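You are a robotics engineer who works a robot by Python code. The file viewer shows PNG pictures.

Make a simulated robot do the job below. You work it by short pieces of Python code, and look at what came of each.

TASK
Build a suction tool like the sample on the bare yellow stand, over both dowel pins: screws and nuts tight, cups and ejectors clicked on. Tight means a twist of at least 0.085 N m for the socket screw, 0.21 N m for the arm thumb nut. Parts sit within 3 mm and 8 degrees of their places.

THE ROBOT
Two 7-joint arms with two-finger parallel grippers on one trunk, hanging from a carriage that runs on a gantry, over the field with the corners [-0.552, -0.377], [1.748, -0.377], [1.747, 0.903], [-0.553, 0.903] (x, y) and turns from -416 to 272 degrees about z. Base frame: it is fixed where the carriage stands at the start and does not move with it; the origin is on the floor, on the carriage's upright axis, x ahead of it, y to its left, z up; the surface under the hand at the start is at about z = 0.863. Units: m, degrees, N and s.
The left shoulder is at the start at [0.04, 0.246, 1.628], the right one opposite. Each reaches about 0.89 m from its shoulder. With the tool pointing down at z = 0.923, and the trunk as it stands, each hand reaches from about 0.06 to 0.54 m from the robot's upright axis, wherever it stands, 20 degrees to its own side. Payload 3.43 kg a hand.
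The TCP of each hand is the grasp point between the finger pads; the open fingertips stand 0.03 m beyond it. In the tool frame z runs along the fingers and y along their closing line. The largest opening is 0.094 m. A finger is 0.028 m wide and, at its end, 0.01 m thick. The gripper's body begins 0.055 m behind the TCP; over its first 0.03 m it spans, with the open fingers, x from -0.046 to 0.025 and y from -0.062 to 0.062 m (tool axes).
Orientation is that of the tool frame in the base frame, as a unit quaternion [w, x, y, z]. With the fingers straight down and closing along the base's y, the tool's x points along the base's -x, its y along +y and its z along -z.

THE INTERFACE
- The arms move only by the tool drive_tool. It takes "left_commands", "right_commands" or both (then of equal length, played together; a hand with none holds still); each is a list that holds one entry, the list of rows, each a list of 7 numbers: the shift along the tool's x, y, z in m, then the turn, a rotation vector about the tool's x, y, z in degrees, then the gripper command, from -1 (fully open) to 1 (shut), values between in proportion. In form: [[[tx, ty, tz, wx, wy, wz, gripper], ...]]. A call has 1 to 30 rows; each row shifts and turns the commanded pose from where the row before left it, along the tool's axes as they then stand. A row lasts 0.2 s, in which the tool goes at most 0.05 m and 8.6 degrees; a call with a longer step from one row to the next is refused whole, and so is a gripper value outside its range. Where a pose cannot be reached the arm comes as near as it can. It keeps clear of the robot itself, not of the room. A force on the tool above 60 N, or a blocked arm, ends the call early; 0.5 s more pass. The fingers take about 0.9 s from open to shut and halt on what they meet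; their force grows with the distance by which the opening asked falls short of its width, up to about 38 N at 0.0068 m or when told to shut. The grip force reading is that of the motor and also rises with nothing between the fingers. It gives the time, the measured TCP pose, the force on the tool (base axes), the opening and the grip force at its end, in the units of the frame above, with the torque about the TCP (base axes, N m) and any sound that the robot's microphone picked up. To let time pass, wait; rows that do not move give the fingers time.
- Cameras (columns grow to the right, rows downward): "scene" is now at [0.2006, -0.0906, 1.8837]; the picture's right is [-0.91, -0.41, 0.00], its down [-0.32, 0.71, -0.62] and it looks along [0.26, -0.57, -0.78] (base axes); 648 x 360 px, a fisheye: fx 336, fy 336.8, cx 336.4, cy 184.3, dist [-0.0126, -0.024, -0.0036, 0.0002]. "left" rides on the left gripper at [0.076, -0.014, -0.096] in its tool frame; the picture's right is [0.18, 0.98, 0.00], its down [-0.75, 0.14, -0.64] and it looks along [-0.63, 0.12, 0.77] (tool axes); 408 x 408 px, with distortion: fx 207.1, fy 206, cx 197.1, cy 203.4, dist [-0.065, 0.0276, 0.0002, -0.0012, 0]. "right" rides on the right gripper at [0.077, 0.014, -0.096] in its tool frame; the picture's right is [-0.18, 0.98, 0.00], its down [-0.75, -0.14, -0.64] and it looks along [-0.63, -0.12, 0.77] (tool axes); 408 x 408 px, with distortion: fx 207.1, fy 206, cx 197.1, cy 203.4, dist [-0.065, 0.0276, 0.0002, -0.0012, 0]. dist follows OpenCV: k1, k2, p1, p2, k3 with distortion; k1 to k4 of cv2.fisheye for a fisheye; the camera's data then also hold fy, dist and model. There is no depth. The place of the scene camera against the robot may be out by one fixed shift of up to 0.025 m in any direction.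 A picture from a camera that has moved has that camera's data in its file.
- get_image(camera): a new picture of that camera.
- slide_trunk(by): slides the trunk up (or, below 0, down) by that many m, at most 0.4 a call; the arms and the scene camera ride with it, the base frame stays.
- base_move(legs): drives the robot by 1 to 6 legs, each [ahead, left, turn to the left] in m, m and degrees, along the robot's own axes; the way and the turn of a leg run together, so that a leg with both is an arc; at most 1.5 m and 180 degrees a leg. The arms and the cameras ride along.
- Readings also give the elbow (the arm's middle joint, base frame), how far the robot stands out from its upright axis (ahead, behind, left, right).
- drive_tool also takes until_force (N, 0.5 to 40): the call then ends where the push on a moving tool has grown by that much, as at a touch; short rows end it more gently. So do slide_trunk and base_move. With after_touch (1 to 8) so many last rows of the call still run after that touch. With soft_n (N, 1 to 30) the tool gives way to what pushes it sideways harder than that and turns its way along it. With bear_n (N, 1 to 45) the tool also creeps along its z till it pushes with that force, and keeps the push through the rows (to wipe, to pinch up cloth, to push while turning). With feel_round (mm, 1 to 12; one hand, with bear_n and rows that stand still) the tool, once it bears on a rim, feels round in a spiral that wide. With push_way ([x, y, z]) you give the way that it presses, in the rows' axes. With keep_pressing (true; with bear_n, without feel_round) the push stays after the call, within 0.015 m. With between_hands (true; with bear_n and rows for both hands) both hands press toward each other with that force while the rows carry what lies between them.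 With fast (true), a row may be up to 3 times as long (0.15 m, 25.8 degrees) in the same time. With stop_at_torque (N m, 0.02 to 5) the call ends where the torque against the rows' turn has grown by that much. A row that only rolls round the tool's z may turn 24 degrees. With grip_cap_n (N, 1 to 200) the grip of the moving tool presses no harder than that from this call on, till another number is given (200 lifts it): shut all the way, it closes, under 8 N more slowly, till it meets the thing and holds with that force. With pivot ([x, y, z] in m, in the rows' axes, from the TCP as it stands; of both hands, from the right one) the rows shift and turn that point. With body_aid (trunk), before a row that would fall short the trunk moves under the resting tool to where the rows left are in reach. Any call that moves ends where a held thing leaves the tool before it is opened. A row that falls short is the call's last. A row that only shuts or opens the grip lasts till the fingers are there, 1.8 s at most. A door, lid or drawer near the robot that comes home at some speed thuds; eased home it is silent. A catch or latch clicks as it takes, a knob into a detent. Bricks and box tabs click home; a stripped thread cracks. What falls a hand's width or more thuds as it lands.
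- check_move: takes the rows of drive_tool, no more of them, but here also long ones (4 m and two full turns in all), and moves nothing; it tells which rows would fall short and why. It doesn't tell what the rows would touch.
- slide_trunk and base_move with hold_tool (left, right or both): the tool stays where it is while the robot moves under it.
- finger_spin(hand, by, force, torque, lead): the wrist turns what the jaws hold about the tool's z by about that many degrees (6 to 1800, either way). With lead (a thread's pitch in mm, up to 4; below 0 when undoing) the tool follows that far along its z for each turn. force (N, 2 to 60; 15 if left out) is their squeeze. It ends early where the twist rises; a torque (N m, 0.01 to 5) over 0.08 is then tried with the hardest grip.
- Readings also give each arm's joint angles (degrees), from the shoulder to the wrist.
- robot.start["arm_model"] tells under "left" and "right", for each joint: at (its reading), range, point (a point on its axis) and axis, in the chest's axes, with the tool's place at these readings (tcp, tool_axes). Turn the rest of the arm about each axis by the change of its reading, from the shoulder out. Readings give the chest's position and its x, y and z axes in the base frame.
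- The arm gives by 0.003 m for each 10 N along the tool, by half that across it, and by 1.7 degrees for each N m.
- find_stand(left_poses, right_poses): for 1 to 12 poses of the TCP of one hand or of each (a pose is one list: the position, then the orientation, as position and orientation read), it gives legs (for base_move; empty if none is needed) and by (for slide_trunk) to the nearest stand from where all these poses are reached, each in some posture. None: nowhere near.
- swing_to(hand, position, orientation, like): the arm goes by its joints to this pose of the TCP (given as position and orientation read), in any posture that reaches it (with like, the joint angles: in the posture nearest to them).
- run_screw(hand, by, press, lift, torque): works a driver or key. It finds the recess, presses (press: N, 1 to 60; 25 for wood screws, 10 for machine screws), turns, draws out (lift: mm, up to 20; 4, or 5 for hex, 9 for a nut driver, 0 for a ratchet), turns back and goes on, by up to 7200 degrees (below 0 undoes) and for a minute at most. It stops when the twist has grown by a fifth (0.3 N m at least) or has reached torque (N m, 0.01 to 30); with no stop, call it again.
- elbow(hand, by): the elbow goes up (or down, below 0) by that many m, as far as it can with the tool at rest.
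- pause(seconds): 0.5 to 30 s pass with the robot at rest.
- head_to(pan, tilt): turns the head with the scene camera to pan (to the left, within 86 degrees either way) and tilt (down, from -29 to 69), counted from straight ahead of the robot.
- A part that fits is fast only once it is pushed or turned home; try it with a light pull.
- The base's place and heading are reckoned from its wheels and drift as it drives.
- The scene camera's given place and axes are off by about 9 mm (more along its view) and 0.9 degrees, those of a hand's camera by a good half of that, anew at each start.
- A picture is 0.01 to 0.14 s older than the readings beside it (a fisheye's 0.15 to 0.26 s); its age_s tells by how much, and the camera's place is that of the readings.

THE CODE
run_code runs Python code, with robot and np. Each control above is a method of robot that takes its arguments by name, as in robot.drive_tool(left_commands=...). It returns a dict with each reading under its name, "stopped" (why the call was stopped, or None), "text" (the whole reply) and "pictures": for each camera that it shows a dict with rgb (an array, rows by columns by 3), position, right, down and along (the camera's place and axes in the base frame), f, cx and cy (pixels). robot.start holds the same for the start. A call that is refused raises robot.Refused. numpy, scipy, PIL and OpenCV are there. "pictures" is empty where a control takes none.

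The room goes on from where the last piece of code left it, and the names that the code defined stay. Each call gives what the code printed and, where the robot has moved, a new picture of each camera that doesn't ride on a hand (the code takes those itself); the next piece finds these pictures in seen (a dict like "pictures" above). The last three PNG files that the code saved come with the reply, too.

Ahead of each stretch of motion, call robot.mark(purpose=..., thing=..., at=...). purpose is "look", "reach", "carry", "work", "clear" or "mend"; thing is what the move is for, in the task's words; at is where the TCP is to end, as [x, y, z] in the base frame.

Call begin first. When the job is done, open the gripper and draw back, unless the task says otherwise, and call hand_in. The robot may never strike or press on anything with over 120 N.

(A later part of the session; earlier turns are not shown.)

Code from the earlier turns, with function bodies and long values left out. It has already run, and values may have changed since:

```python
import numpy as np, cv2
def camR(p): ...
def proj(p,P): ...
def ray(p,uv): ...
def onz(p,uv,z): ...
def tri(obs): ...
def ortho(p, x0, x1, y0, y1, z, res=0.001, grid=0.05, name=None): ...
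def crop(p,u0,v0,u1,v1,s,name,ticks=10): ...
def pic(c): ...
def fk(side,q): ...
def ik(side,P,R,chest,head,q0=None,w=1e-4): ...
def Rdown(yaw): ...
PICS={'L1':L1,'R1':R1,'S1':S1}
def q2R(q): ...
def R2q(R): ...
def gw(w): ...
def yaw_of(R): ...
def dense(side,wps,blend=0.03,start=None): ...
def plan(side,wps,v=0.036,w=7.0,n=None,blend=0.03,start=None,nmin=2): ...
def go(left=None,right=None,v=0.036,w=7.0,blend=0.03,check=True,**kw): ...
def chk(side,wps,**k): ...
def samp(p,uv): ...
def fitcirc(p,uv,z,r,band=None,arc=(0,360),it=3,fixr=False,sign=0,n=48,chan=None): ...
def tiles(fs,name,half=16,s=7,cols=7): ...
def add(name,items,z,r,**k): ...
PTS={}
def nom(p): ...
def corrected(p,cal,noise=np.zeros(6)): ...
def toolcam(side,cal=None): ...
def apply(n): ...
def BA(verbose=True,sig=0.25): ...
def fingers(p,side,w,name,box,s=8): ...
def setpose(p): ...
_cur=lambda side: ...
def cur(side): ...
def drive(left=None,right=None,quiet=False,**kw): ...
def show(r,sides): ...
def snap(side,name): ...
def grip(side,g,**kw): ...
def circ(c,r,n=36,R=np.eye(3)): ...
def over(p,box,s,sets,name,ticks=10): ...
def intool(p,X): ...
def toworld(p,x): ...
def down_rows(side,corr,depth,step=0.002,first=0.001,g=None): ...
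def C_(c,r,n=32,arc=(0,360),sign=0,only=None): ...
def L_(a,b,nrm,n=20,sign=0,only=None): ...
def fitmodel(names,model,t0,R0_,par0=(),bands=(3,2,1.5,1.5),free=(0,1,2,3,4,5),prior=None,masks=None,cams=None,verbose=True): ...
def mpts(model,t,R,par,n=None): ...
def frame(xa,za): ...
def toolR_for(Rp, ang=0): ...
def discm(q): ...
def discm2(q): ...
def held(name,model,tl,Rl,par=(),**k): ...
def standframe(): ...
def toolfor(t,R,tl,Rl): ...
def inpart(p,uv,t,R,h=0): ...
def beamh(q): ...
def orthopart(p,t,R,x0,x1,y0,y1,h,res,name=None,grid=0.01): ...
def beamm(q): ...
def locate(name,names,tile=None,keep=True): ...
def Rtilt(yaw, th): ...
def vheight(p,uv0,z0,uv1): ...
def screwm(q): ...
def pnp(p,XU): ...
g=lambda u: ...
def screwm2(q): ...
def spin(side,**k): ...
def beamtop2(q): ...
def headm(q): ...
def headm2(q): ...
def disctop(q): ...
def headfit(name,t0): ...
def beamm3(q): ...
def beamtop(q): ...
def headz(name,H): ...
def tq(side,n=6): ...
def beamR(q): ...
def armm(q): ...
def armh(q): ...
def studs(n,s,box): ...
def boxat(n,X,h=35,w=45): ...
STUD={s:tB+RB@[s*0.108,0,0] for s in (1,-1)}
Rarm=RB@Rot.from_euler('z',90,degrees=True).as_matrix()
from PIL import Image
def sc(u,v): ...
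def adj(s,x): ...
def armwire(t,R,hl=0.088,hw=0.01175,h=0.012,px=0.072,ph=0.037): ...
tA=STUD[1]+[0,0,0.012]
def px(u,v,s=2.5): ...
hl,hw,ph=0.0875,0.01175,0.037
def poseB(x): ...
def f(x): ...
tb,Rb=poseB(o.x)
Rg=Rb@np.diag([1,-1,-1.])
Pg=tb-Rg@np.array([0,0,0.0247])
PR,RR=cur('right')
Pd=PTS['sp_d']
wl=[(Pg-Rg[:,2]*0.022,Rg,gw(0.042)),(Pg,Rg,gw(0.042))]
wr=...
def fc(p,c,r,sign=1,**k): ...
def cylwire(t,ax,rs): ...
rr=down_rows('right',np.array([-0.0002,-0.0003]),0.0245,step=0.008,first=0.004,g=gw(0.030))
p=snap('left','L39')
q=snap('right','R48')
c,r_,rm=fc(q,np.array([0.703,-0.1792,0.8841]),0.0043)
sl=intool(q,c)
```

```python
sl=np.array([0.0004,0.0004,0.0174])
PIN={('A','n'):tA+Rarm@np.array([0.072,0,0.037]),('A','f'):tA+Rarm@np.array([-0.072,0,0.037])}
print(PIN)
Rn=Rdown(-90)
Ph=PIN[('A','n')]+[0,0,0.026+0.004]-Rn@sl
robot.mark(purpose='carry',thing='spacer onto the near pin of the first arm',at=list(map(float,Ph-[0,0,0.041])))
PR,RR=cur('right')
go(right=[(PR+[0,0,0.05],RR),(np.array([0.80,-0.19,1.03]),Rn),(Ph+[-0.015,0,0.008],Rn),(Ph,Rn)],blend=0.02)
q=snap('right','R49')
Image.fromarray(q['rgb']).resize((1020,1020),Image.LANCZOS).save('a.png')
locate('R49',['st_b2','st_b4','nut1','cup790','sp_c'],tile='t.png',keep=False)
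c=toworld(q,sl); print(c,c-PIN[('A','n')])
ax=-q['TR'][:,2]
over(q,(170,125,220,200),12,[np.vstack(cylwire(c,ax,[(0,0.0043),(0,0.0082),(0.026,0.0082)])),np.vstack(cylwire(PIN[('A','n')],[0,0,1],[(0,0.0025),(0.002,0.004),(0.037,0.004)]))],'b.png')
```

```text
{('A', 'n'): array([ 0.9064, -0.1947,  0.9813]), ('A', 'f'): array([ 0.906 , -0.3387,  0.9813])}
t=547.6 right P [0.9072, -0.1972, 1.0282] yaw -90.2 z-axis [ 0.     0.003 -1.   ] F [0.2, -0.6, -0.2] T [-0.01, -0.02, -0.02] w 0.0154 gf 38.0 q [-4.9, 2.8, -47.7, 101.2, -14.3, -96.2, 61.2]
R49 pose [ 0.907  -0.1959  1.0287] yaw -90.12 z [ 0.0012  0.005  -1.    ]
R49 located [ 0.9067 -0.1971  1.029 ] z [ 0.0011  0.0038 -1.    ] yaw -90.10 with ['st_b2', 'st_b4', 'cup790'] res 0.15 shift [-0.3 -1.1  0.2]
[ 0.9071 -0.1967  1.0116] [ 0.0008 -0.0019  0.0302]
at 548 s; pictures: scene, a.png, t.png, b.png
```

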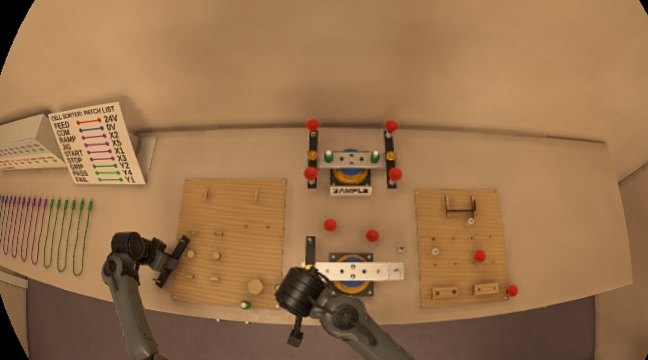

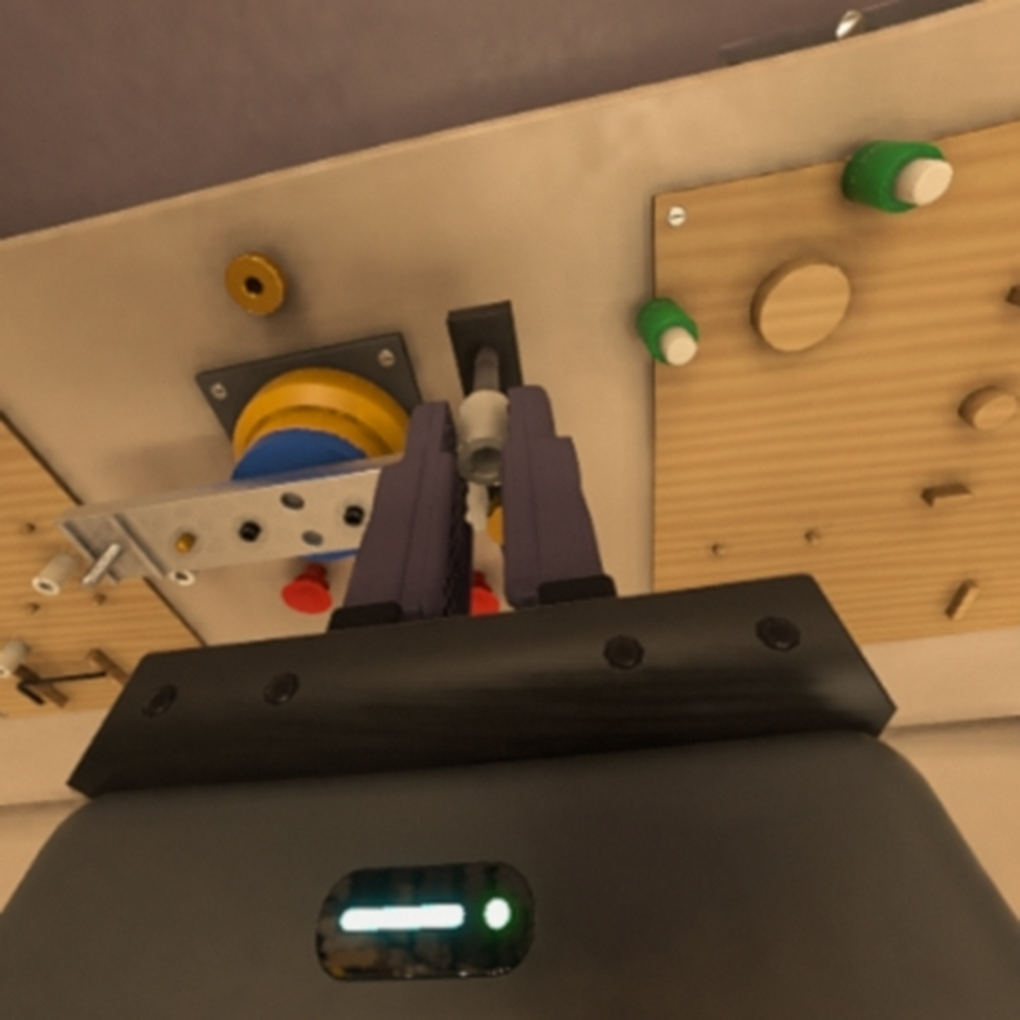

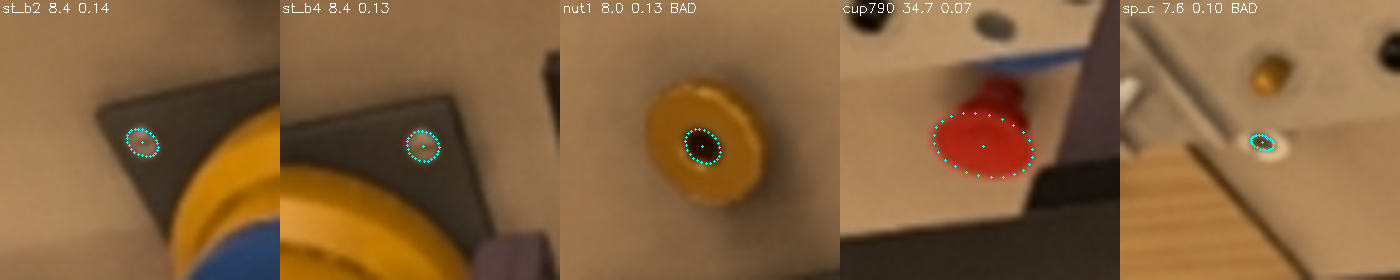

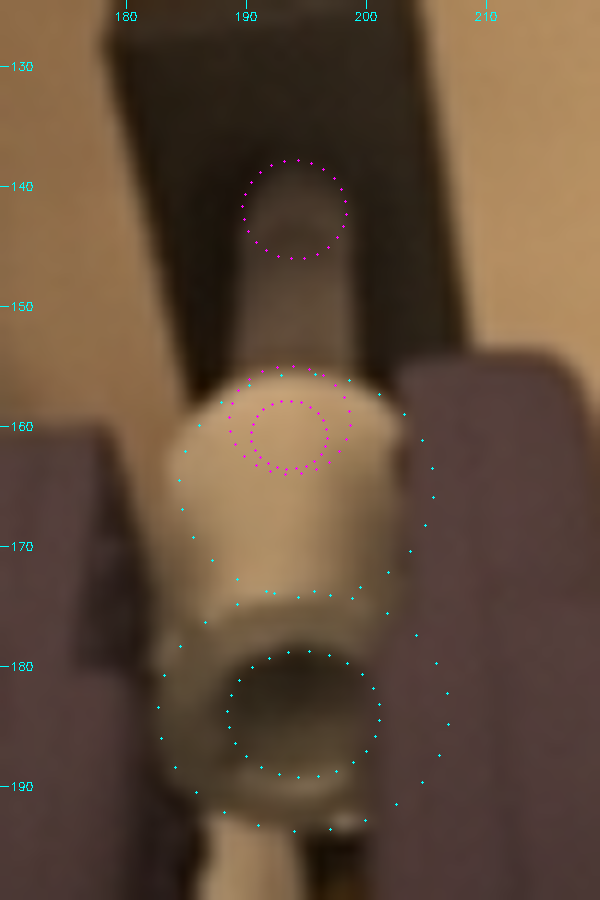

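```python
r=drive(right=down_rows('right',np.array([-0.0005,0.0017]),0.045,step=0.003,first=0.0005),until_force=4)
q=snap('right','R50')
locate('R50',['st_b2','st_b4','nut1','cup790'],keep=False)
c=toworld(q,sl); print(c,c-PIN[('A','n')])
ax=-q['TR'][:,2]
Image.fromarray(q['rgb']).resize((1020,1020),Image.LANCZOS).save('a.png')
over(q,(170,135,220,210),12,[np.vstack(cylwire(c,ax,[(0,0.0043),(0,0.0082),(0.026,0.0082)])),np.vstack(cylwire(PIN[('A','n')],[0,0,1],[(0,0.0025),(0.002,0.004)]))],'b.png')
```

```text
t=551.3 right P [0.9058, -0.1961, 0.9867] yaw -90.2 z-axis [ 0.001  0.004 -1.   ] F [-0.5, 0.8, 0.5] T [-0.05, 0.0, -0.02] w 0.0154 gf 38.4 q [-3.5, 4.0, -49.3, 94.6, -13.3, -89.3, 62.0]
  stopped: stopped in row 16 (right hand): the force on the tool changed by as much as was asked; the commanded pose now lies on the row's line, as far along as the tool got | ["stopped in row 16 (right hand): the force on the tool changed by as much as was asked; the commanded pose now lies on the row's line, as far along as the tool got"]
R50 pose [ 0.9065 -0.1961  0.9885] yaw -90.12 z [ 0.0018  0.0035 -1.    ]
R50 located [ 0.9064 -0.1958  0.9875] z [ 0.0026  0.0041 -1.    ] yaw -90.14 with ['st_b2', 'st_b4'] res 0.14 shift [-0.1  0.3 -0.9]
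[ 0.9069 -0.1953  0.9701] [ 0.0005 -0.0006 -0.0112]
at 551 s; pictures: scene, a.png, b.png
```

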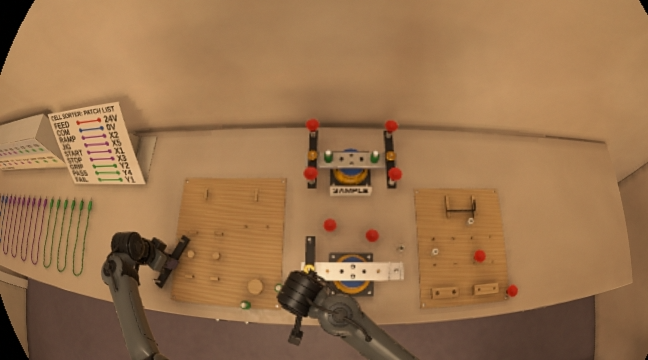

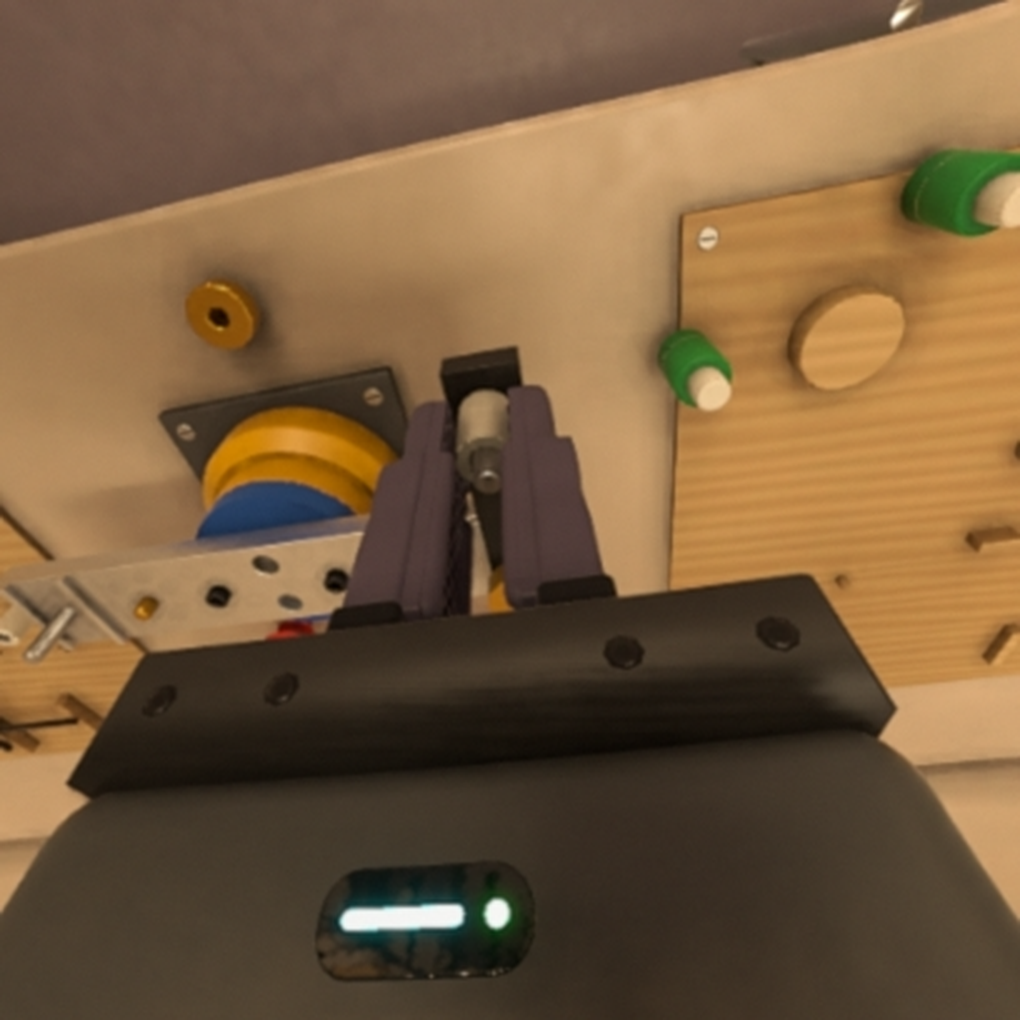

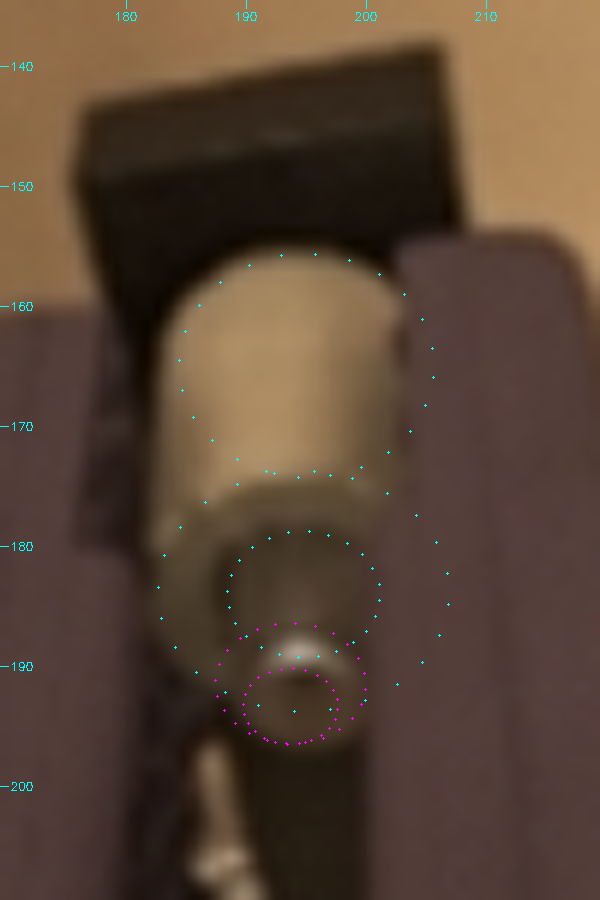

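```python
robot.mark(purpose='clear',thing='spacer on the near pin',at=[0.906,-0.195,1.025])
grip('right',gw(0.032),quiet=True)
PR,RR=cur('right'); Pc=PTS['sp_c']
robot.mark(purpose='reach',thing='second spacer',at=[float(Pc[0]),float(Pc[1]),0.9012])
go(right=[(PR+[0,0,0.045],RR),(np.array([Pc[0]+0.03,Pc[1]+0.01,1.02]),Rn),(np.array([Pc[0],Pc[1],0.96]),Rn),(np.array([Pc[0],Pc[1],0.9012]),Rn)],blend=0.015)
q=snap('right','R51')
Image.fromarray(q['rgb']).resize((1020,1020),Image.LANCZOS).save('a.png')
c,r_,rm=fc(q,Pc,0.0043); print(c,r_,rm,intool(q,c))
```

```text
t=555.2 right P [0.6613, -0.3355, 0.9011] yaw -90.2 z-axis [ 0.001  0.004 -1.   ] F [-0.4, 0.3, -0.3] T [-0.02, 0.0, 0.01] w 0.0325 gf 0.1 q [0.0, 4.5, -8.5, 75.7, -17.3, -74.6, 24.5]
R51 pose [ 0.6611 -0.3349  0.901 ] yaw -90.11 z [ 0.0022  0.0041 -1.    ]
[ 0.6614 -0.3345  0.8842] 0.0044454903538503395 0.16637807635246288 [0.0003 0.0003 0.0168]
at 555 s; pictures: scene, a.png
```

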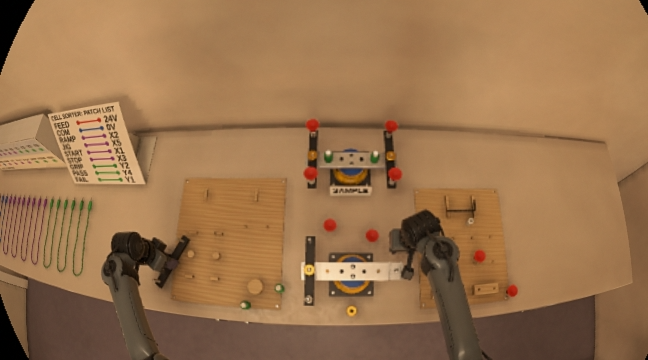

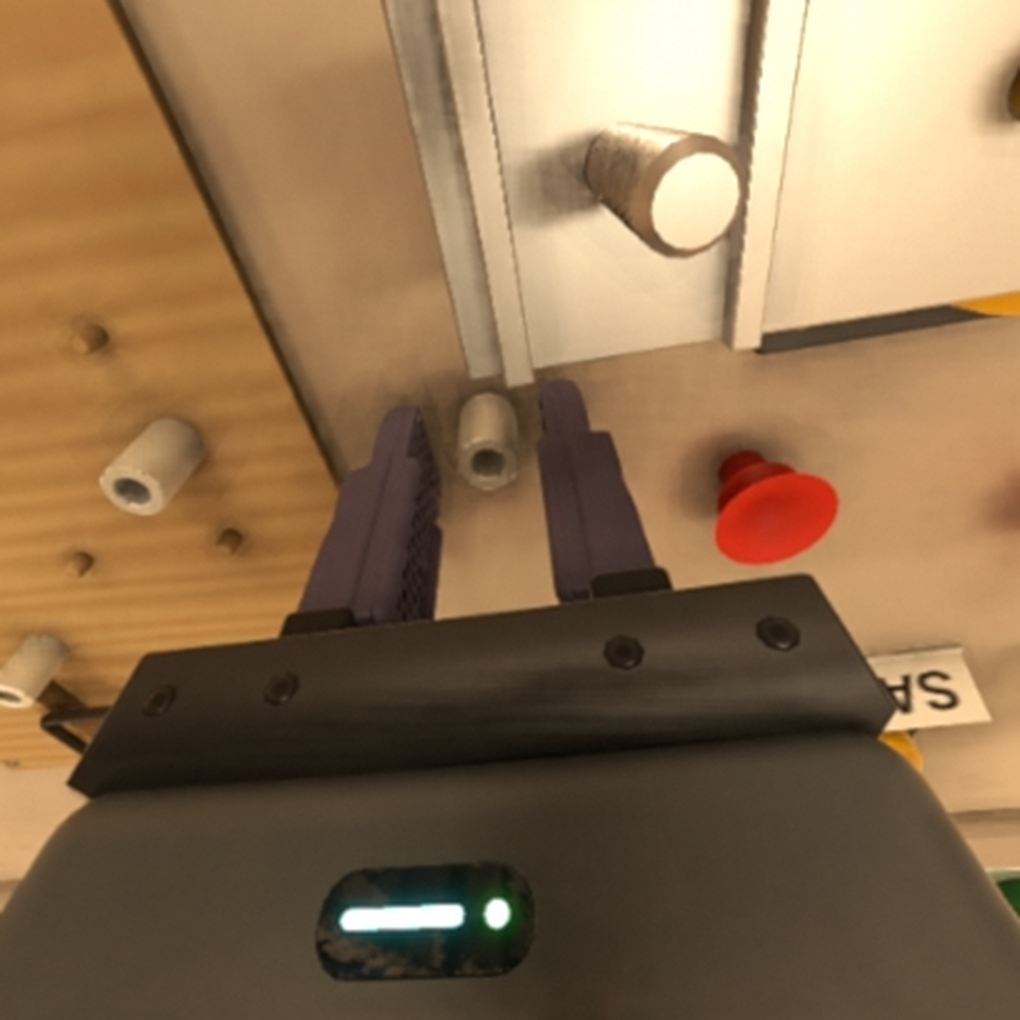

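```python
locate('R51',['sp_b','sp_c','cup790'],keep=False)
q=PICS['R51']; print('stud -x top',fc(q,STUD[-1]+[0,0,0.0257],0.003,sign=-1))
grip('right',1.0)
q=snap('right','R52'); locate('R52',['sp_b','cup790'],keep=False)
c,r_,rm=fc(q,Pc,0.0043); sl=intool(q,c)-[0.0003,0.0002,0]; print(sl)
Ph=PIN[('A','f')]+[0,0,0.026+0.004]-Rn@sl
robot.mark(purpose='carry',thing='spacer onto the far pin of the first arm',at=list(map(float,Ph-[0,0,0.041])))
PR,RR=cur('right')
go(right=[(PR+[0,0,0.06],RR),(np.array([0.78,-0.338,1.03]),Rn),(Ph+[-0.015,0,0.008],Rn),(Ph,Rn)],blend=0.02)
q=snap('right','R53')
Image.fromarray(q['rgb']).resize((1020,1020),Image.LANCZOS).save('a.png')
locate('R53',['st_b1','st_b2','st_b3','st_b4','nut1','cup790'],tile='t.png',keep=False)
c=toworld(q,sl); ax=-q['TR'][:,2]; print(c-ax*0.026-PIN[('A','f')])
over(q,(170,125,220,200),12,[np.vstack(cylwire(c,ax,[(0,0.0043),(0,0.0082),(0.026,0.0082)])),np.vstack(cylwire(PIN[('A','f')],[0,0,1],[(0,0.0025),(0.002,0.004),(0.037,0.004)]))],'b.png')
```

```text
R51 located [ 0.6612 -0.3353  0.9013] z [ 0.0022  0.0039 -1.    ] yaw -90.08 with ['sp_b', 'sp_c', 'cup790'] res 0.03 shift [ 0.1 -0.4  0.3]
stud -x top (array([ 0.6907, -0.2663,  0.958 ]), 0.0031012068052144377, 0.08645918817428806)
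t=555.9 right P [0.6612, -0.3354, 0.9011] yaw -90.2 z-axis [ 0.001  0.004 -1.   ] F [-0.5, 0.1, -0.2] T [-0.01, -0.05, -0.02] w 0.0153 gf 38.0 q [0.0, 4.5, -8.5, 75.7, -17.4, -74.6, 24.5]
R52 pose [ 0.661  -0.3348  0.901 ] yaw -90.10 z [ 0.0021  0.0041 -1.    ]
R52 located [ 0.6611 -0.3354  0.9016] z [ 0.0021  0.0037 -1.    ] yaw -90.09 with ['sp_b', 'cup790'] res 0.02 shift [ 0.2 -0.5  0.6]
[-0.0002 -0.0002  0.0174]
t=558.3 right P [0.9066, -0.3384, 1.0286] yaw -90.2 z-axis [-0.001 -0.007 -1.   ] F [1.0, 0.4, -0.2] T [-0.02, 0.0, -0.01] w 0.0153 gf 38.6 q [9.2, -7.2, -36.6, 81.8, -8.4, -93.3, 44.9]
R53 pose [ 0.9081 -0.3381  1.0288] yaw -90.18 z [-0.0022 -0.0075 -1.    ]
R53 located [ 0.9073 -0.3376  1.0282] z [-0.0028 -0.0068 -1.    ] yaw -90.16 with ['st_b2', 'st_b3', 'cup790'] res 0.14 shift [-0.8  0.4 -0.5]
[0.001  0.0006 0.0035]
at 558 s; pictures: scene, a.png, t.png, b.png
```

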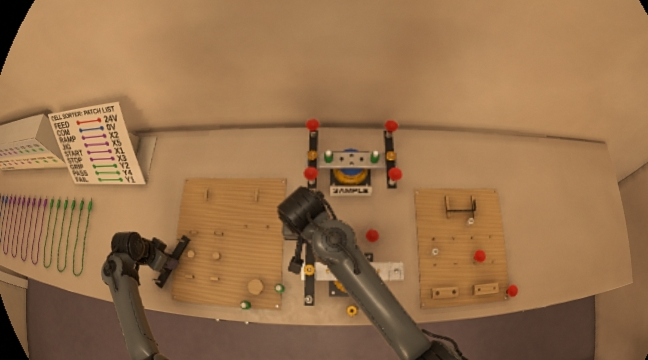

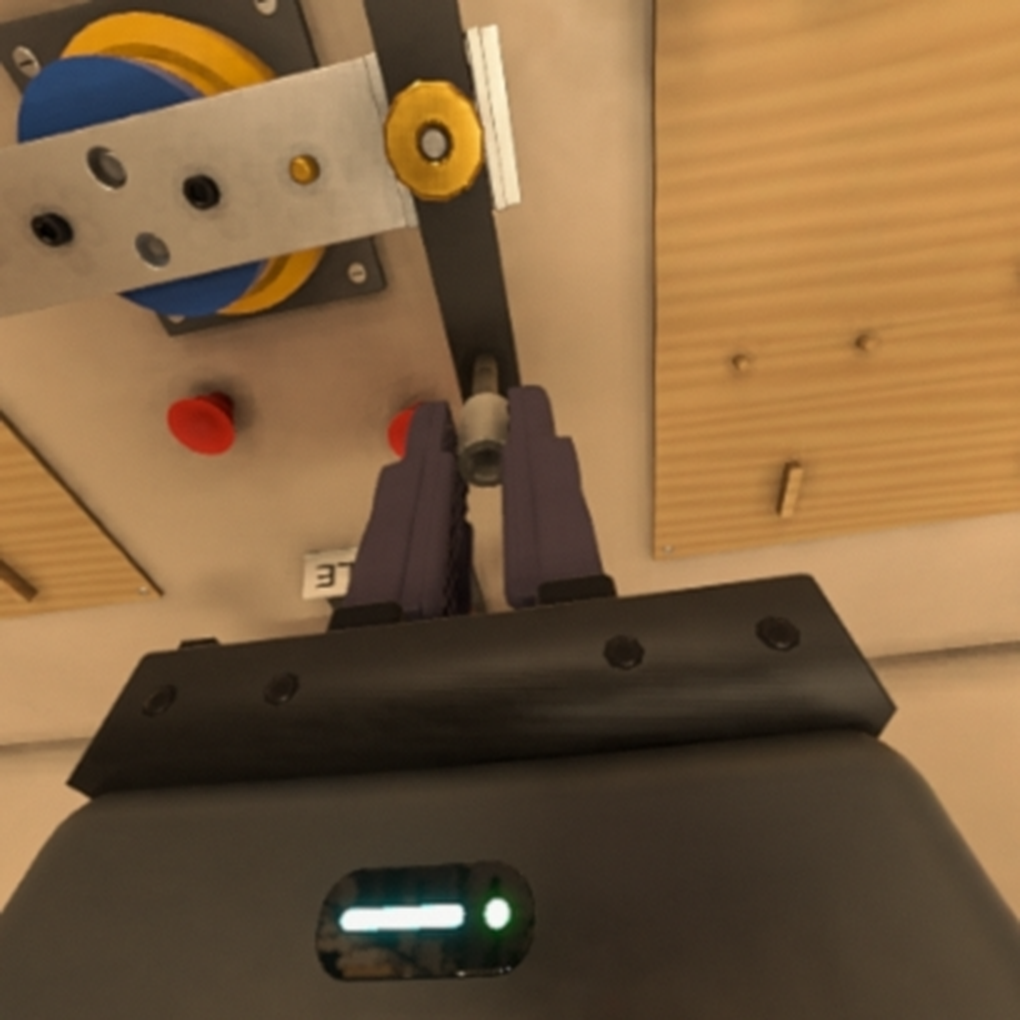

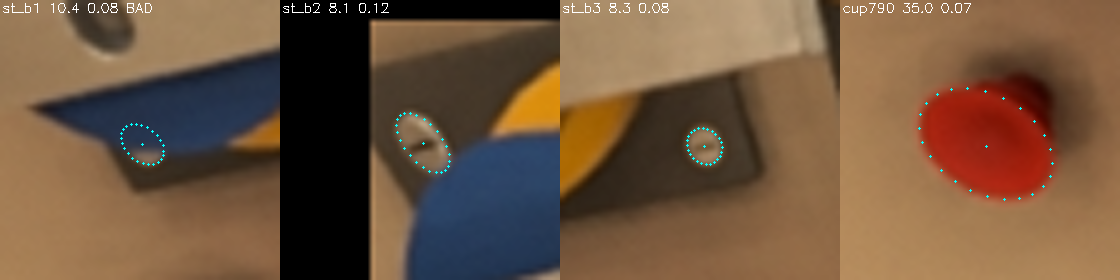

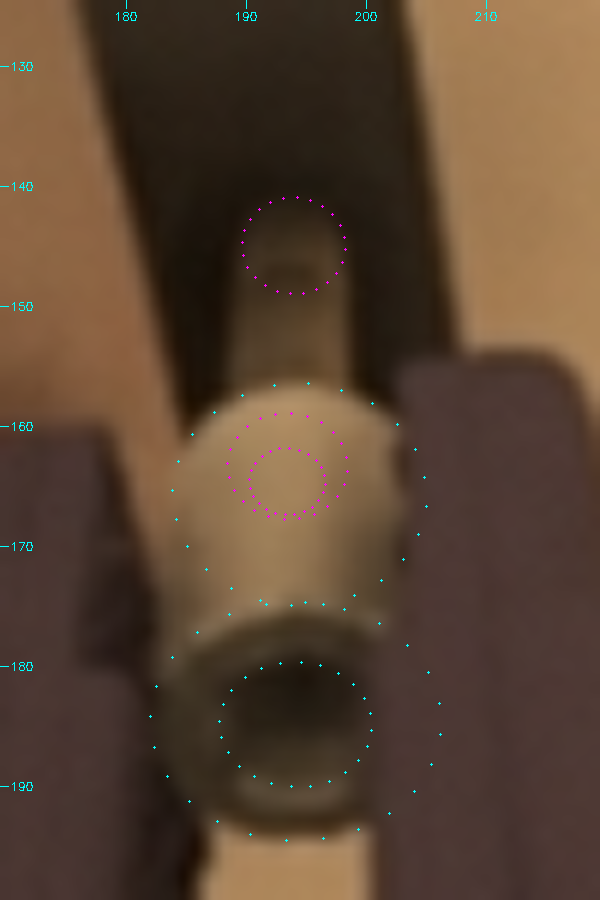

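```python
r=drive(right=down_rows('right',np.array([-0.0010,-0.0006]),0.044,step=0.003,first=0.0005),until_force=4)
q=snap('right','R54')
locate('R54',['st_b3','cup790'],keep=False)
c=toworld(q,sl); print(c,c-PIN[('A','f')])
Image.fromarray(q['rgb']).resize((1020,1020),Image.LANCZOS).save('a.png')
crop(PICS['R51'],275,170,345,235,14,'b.png')
crop(PICS['L36'],15,175,75,225,16,'c.png')
```

```text
t=562.2 right P [0.9043, -0.3386, 0.9873] yaw -90.2 z-axis [-0.001 -0.007 -1.   ] F [-0.6, -0.4, -0.8] T [-0.02, -0.06, -0.01] w 0.0153 gf 37.9 q [10.2, -6.9, -37.3, 74.5, -7.7, -86.5, 44.8]
  stopped: stopped in row 16 (right hand): the force on the tool changed by as much as was asked; the commanded pose now lies on the row's line, as far along as the tool got | ["stopped in row 16 (right hand): the force on the tool changed by as much as was asked; the commanded pose now lies on the row's line, as far along as the tool got"]
R54 pose [ 0.9055 -0.339   0.9881] yaw -90.23 z [-0.0009 -0.0066 -1.    ]
R54 located [ 0.9062 -0.3383  0.9872] z [-0.0001 -0.0056 -1.    ] yaw -90.18 with ['st_b3', 'cup790'] res 0.15 shift [ 0.5  0.6 -0.8]
[ 0.906  -0.3386  0.9698] [-0.      0.0001 -0.0115]
at 562 s; pictures: scene, a.png, b.png, c.png
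```

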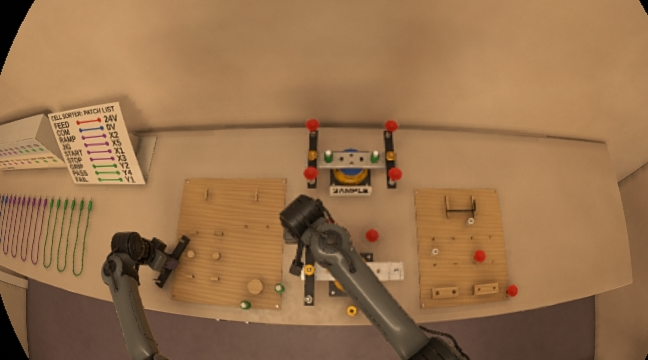

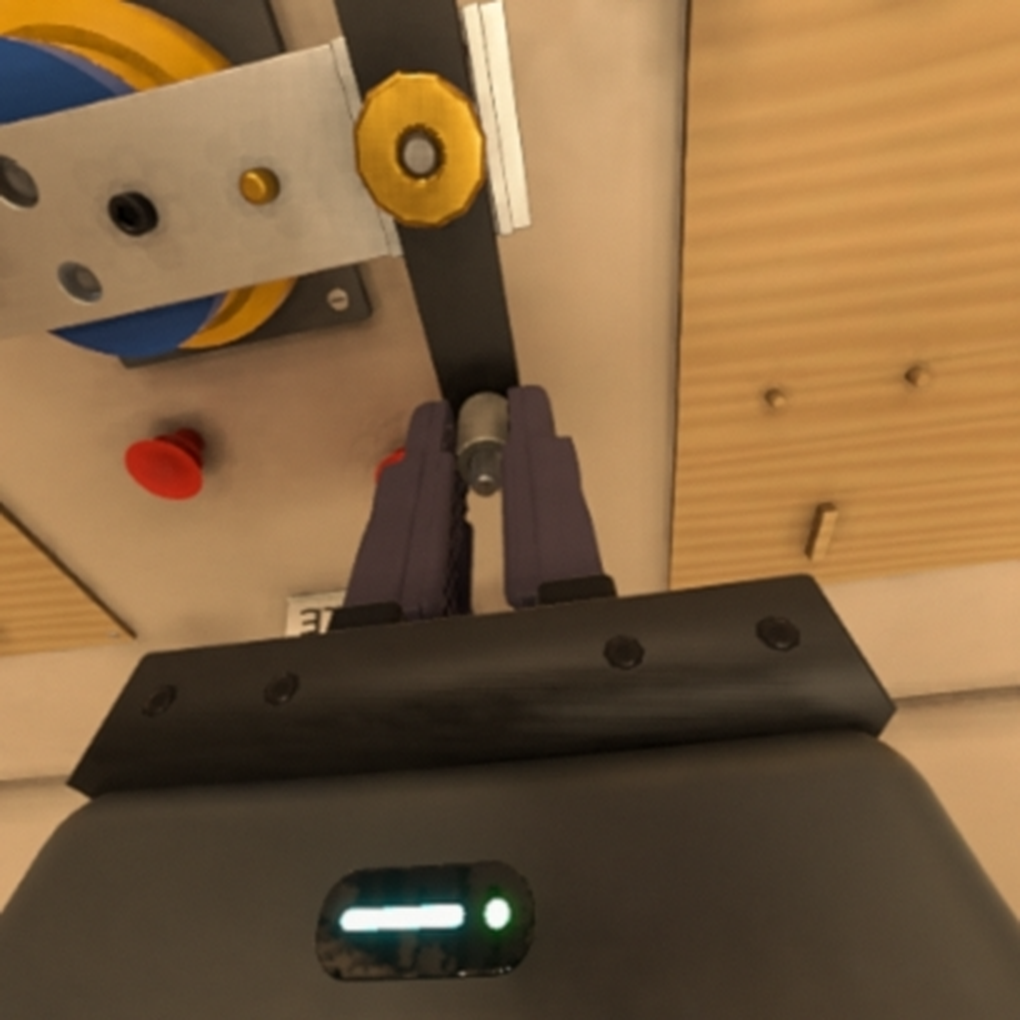

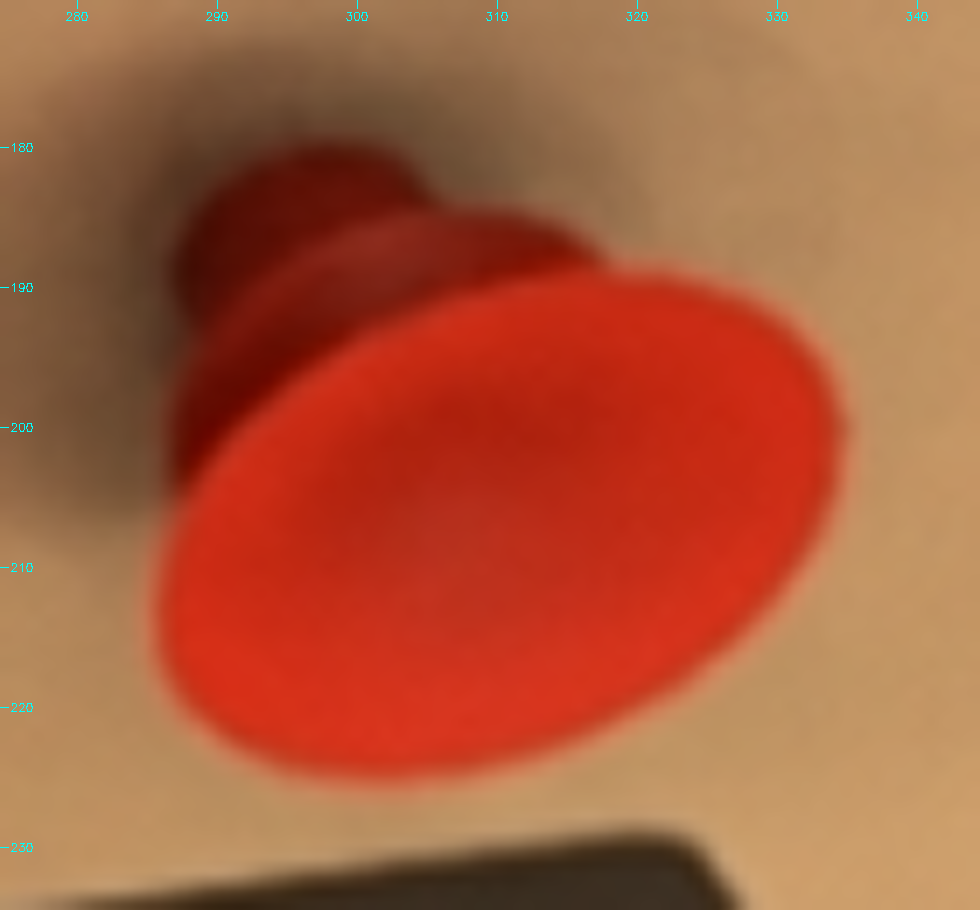

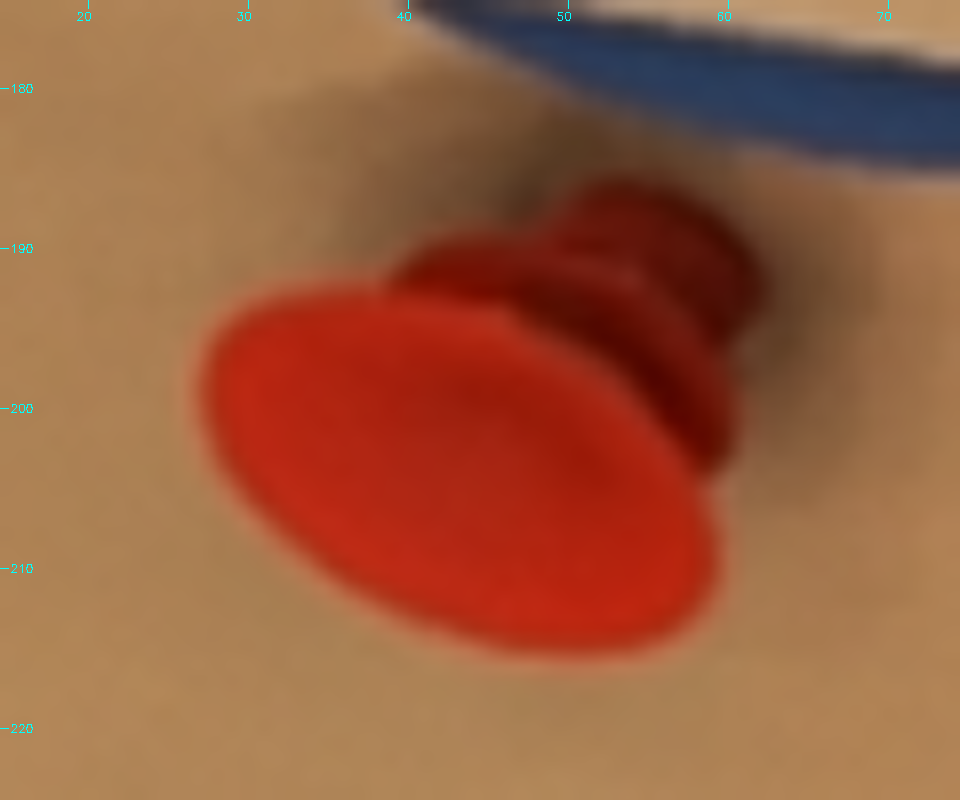

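```python
def cupwire(t,ax=(0,0,1),prof=None):
    prof=prof or CUP
    return np.vstack(cylwire(t,ax,prof))
CUP=[(0,0.0177),(0.0145,0.0135),(0.029,0.008)]
over(PICS['R51'],(275,170,345,235),12,[cupwire(PTS['cup790'])],'a.png')
over(PICS['L36'],(15,175,75,225),14,[cupwire(PTS['cup790'])],'b.png')
over(PICS['R46'],(345,240,408,325),12,[],'c.png')
```

```text
at 562 s; pictures: a.png, b.png, c.png
```

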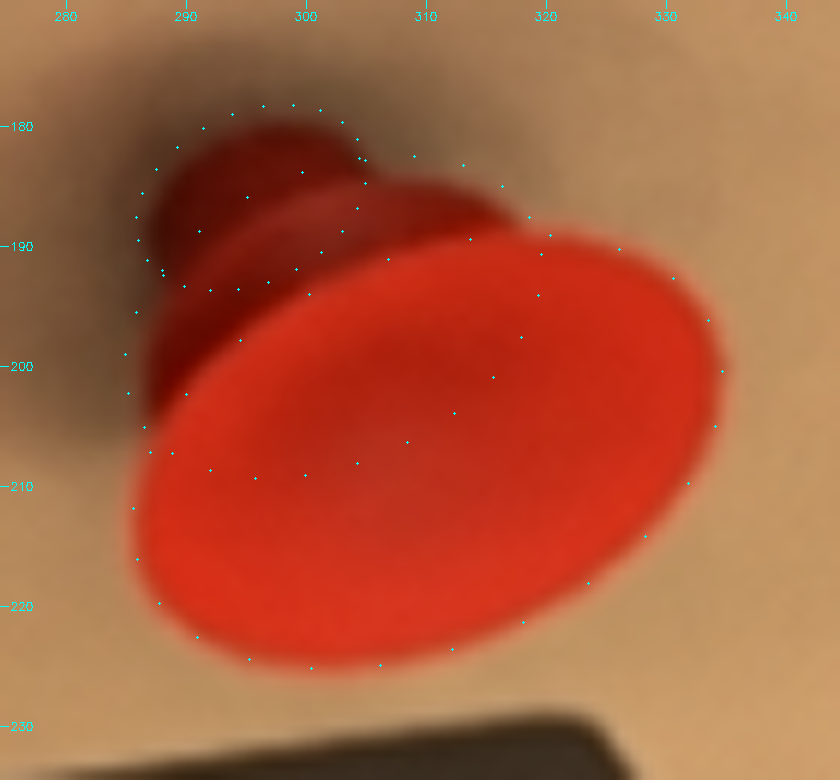

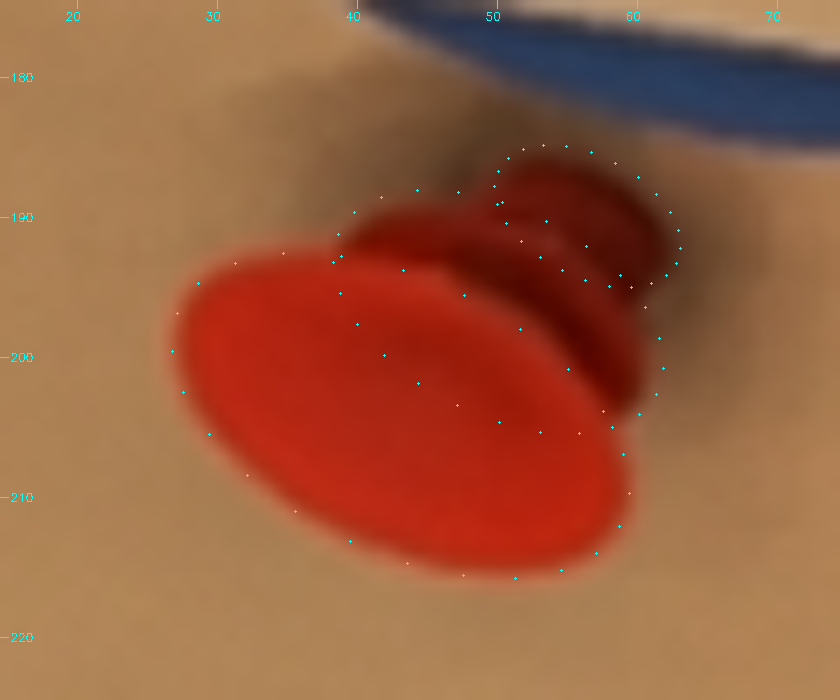

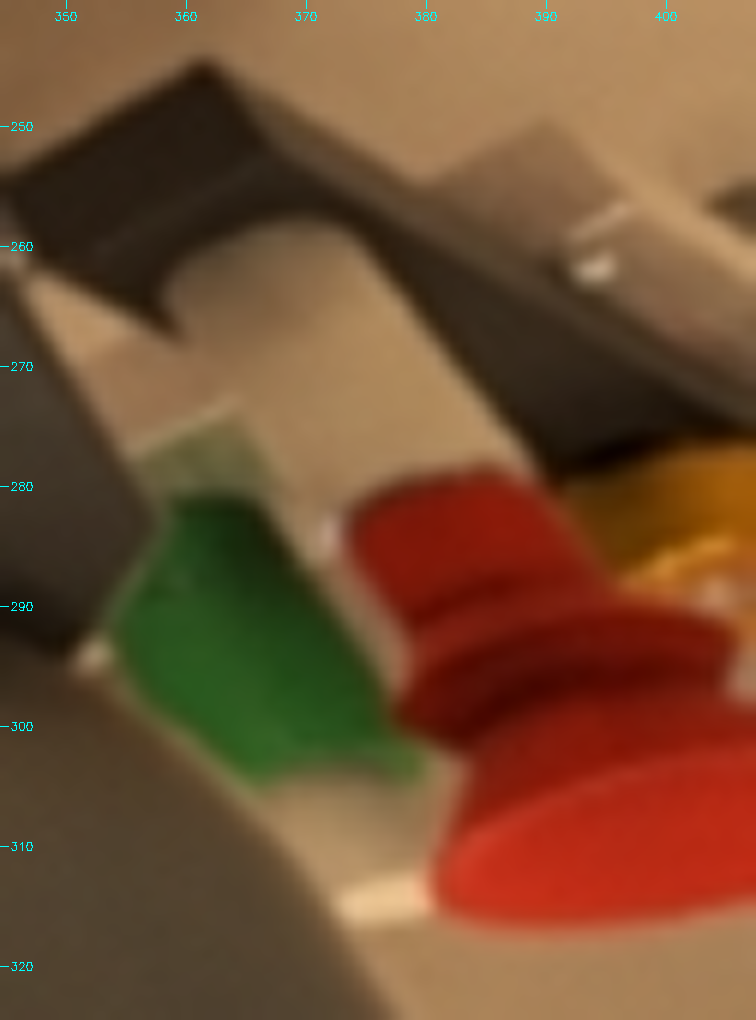

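```python
CUP=[(0,0.0177),(0.0135,0.0125),(0.028,0.0075)]
robot.mark(purpose='clear',thing='spacer on the far pin',at=[0.906,-0.3385,1.025])
grip('right',gw(0.034),quiet=True)
PR,RR=cur('right'); Pc=PTS['cup900']; R8=Rdown(-80)
robot.mark(purpose='reach',thing='red suction cup',at=[float(Pc[0]),float(Pc[1]),0.9014])
go(right=[(PR+[0,0,0.042],RR),(np.array([Pc[0],Pc[1],1.02]),R8,gw(0.052)),(np.array([Pc[0],Pc[1],0.96]),R8),(np.array([Pc[0],Pc[1],0.9014]),R8)],blend=0.015)
q=snap('right','R55')
Image.fromarray(q['rgb']).resize((1020,1020),Image.LANCZOS).save('a.png')
locate('R55',['st_b1','st_b3','cup790','cup900'],tile='t.png',keep=False)
c,r_,rm=fc(q,Pc,0.0177,sign=1,chan=(-0.5,1,0.5)); print(c,r_,rm,intool(q,c))
over(q,(150,140,240,220),10,[cupwire(c)],'b.png')
```

```text
t=565.1 right P [0.8585, -0.3993, 0.9006] yaw -79.9 z-axis [-0.006  0.005 -1.   ] F [0.3, 1.0, -0.7] T [-0.01, -0.01, -0.02] w 0.0523 gf 0.0 q [22.5, -9.2, -30.9, 43.8, -10.4, -67.7, 30.4]
R55 pose [ 0.8598 -0.3992  0.9013] yaw -79.77 z [-0.0026  0.0039 -1.    ]
R55 located [ 0.8592 -0.3985  0.9009] z [-0.0028  0.0044 -1.    ] yaw -79.78 with ['st_b3', 'cup900'] res 0.03 shift [-0.5  0.7 -0.4]
[ 0.8567 -0.3997  0.8864] 0.017868408828685768 0.2335973155982251 [-0.0008 -0.0026  0.0145]
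at 565 s; pictures: scene, a.png, t.png, b.png
```

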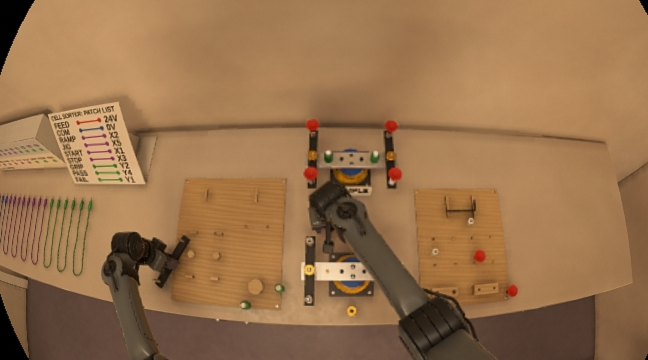

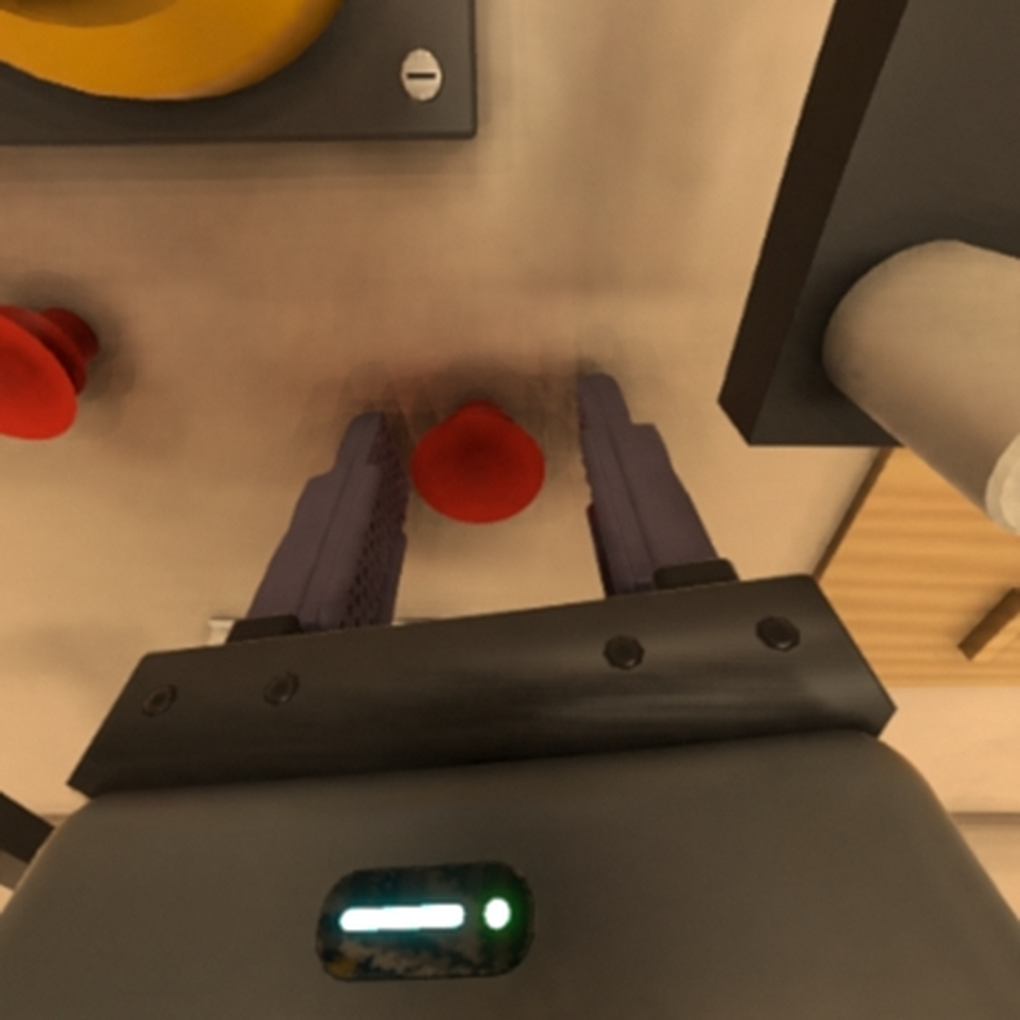

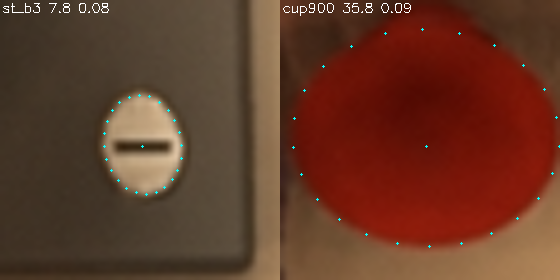

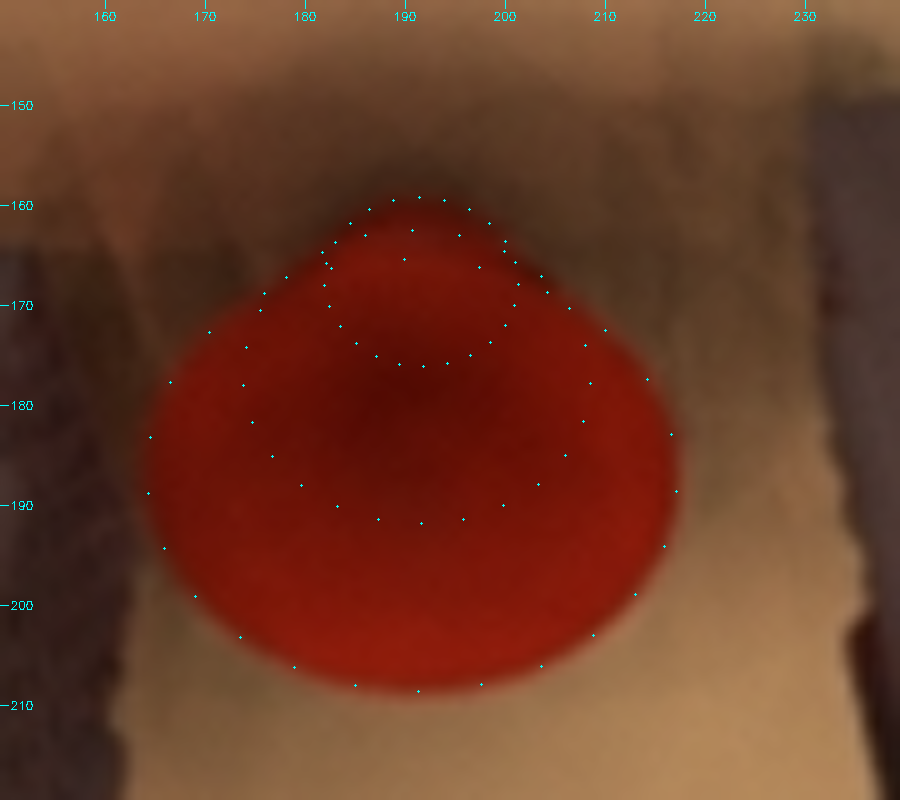

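```python
drive(right=[[-0.0008,-0.0027,0,0,0,0,gw(0.044)]])
q=snap('right','R56'); locate('R56',['st_b3','cup900'],keep=False)
c,r_,rm=fc(q,Pc,0.0177,sign=1,chan=(-0.5,1,0.5)); ci=intool(q,c); print(c,r_,rm,ci)
if abs(ci[1])<0.0009:
    grip('right',1.0)
    q=snap('right','R57'); 
    over(q,(150,140,240,220),10,[cupwire(toworld(q,ci*[1,0,1]))],'b.png')
```

```text
t=565.8 right P [0.8561, -0.4014, 0.9009] yaw -79.9 z-axis [-0.006  0.005 -1.   ] F [0.4, -0.7, 0.8] T [-0.03, 0.04, 0.02] w 0.0444 gf 0.0 q [22.5, -9.0, -30.6, 43.9, -10.7, -67.7, 30.3]
R56 pose [ 0.8561 -0.4001  0.9015] yaw -79.72 z [-0.0034  0.0038 -1.    ]
R56 located [ 0.8561 -0.4001  0.9012] z [-0.0033  0.0039 -1.    ] yaw -79.75 with ['st_b3', 'cup900'] res 0.05 shift [ 0.  -0.  -0.3]
[ 0.8567 -0.3997  0.8864] 0.017885509032944367 0.20596053389307117 [0.0002 0.0007 0.0147]
t=566.7 right P [0.8563, -0.4015, 0.9011] yaw -79.9 z-axis [-0.003  0.005 -1.   ] F [-0.8, 0.2, -0.3] T [0.01, -0.04, 0.02] w 0.0338 gf 38.2 q [22.5, -9.0, -30.6, 43.9, -10.7, -67.7, 30.3]
R57 pose [ 0.8564 -0.4002  0.9017] yaw -79.72 z [-0.0033  0.0038 -1.    ]
at 567 s; pictures: scene, b.png
```

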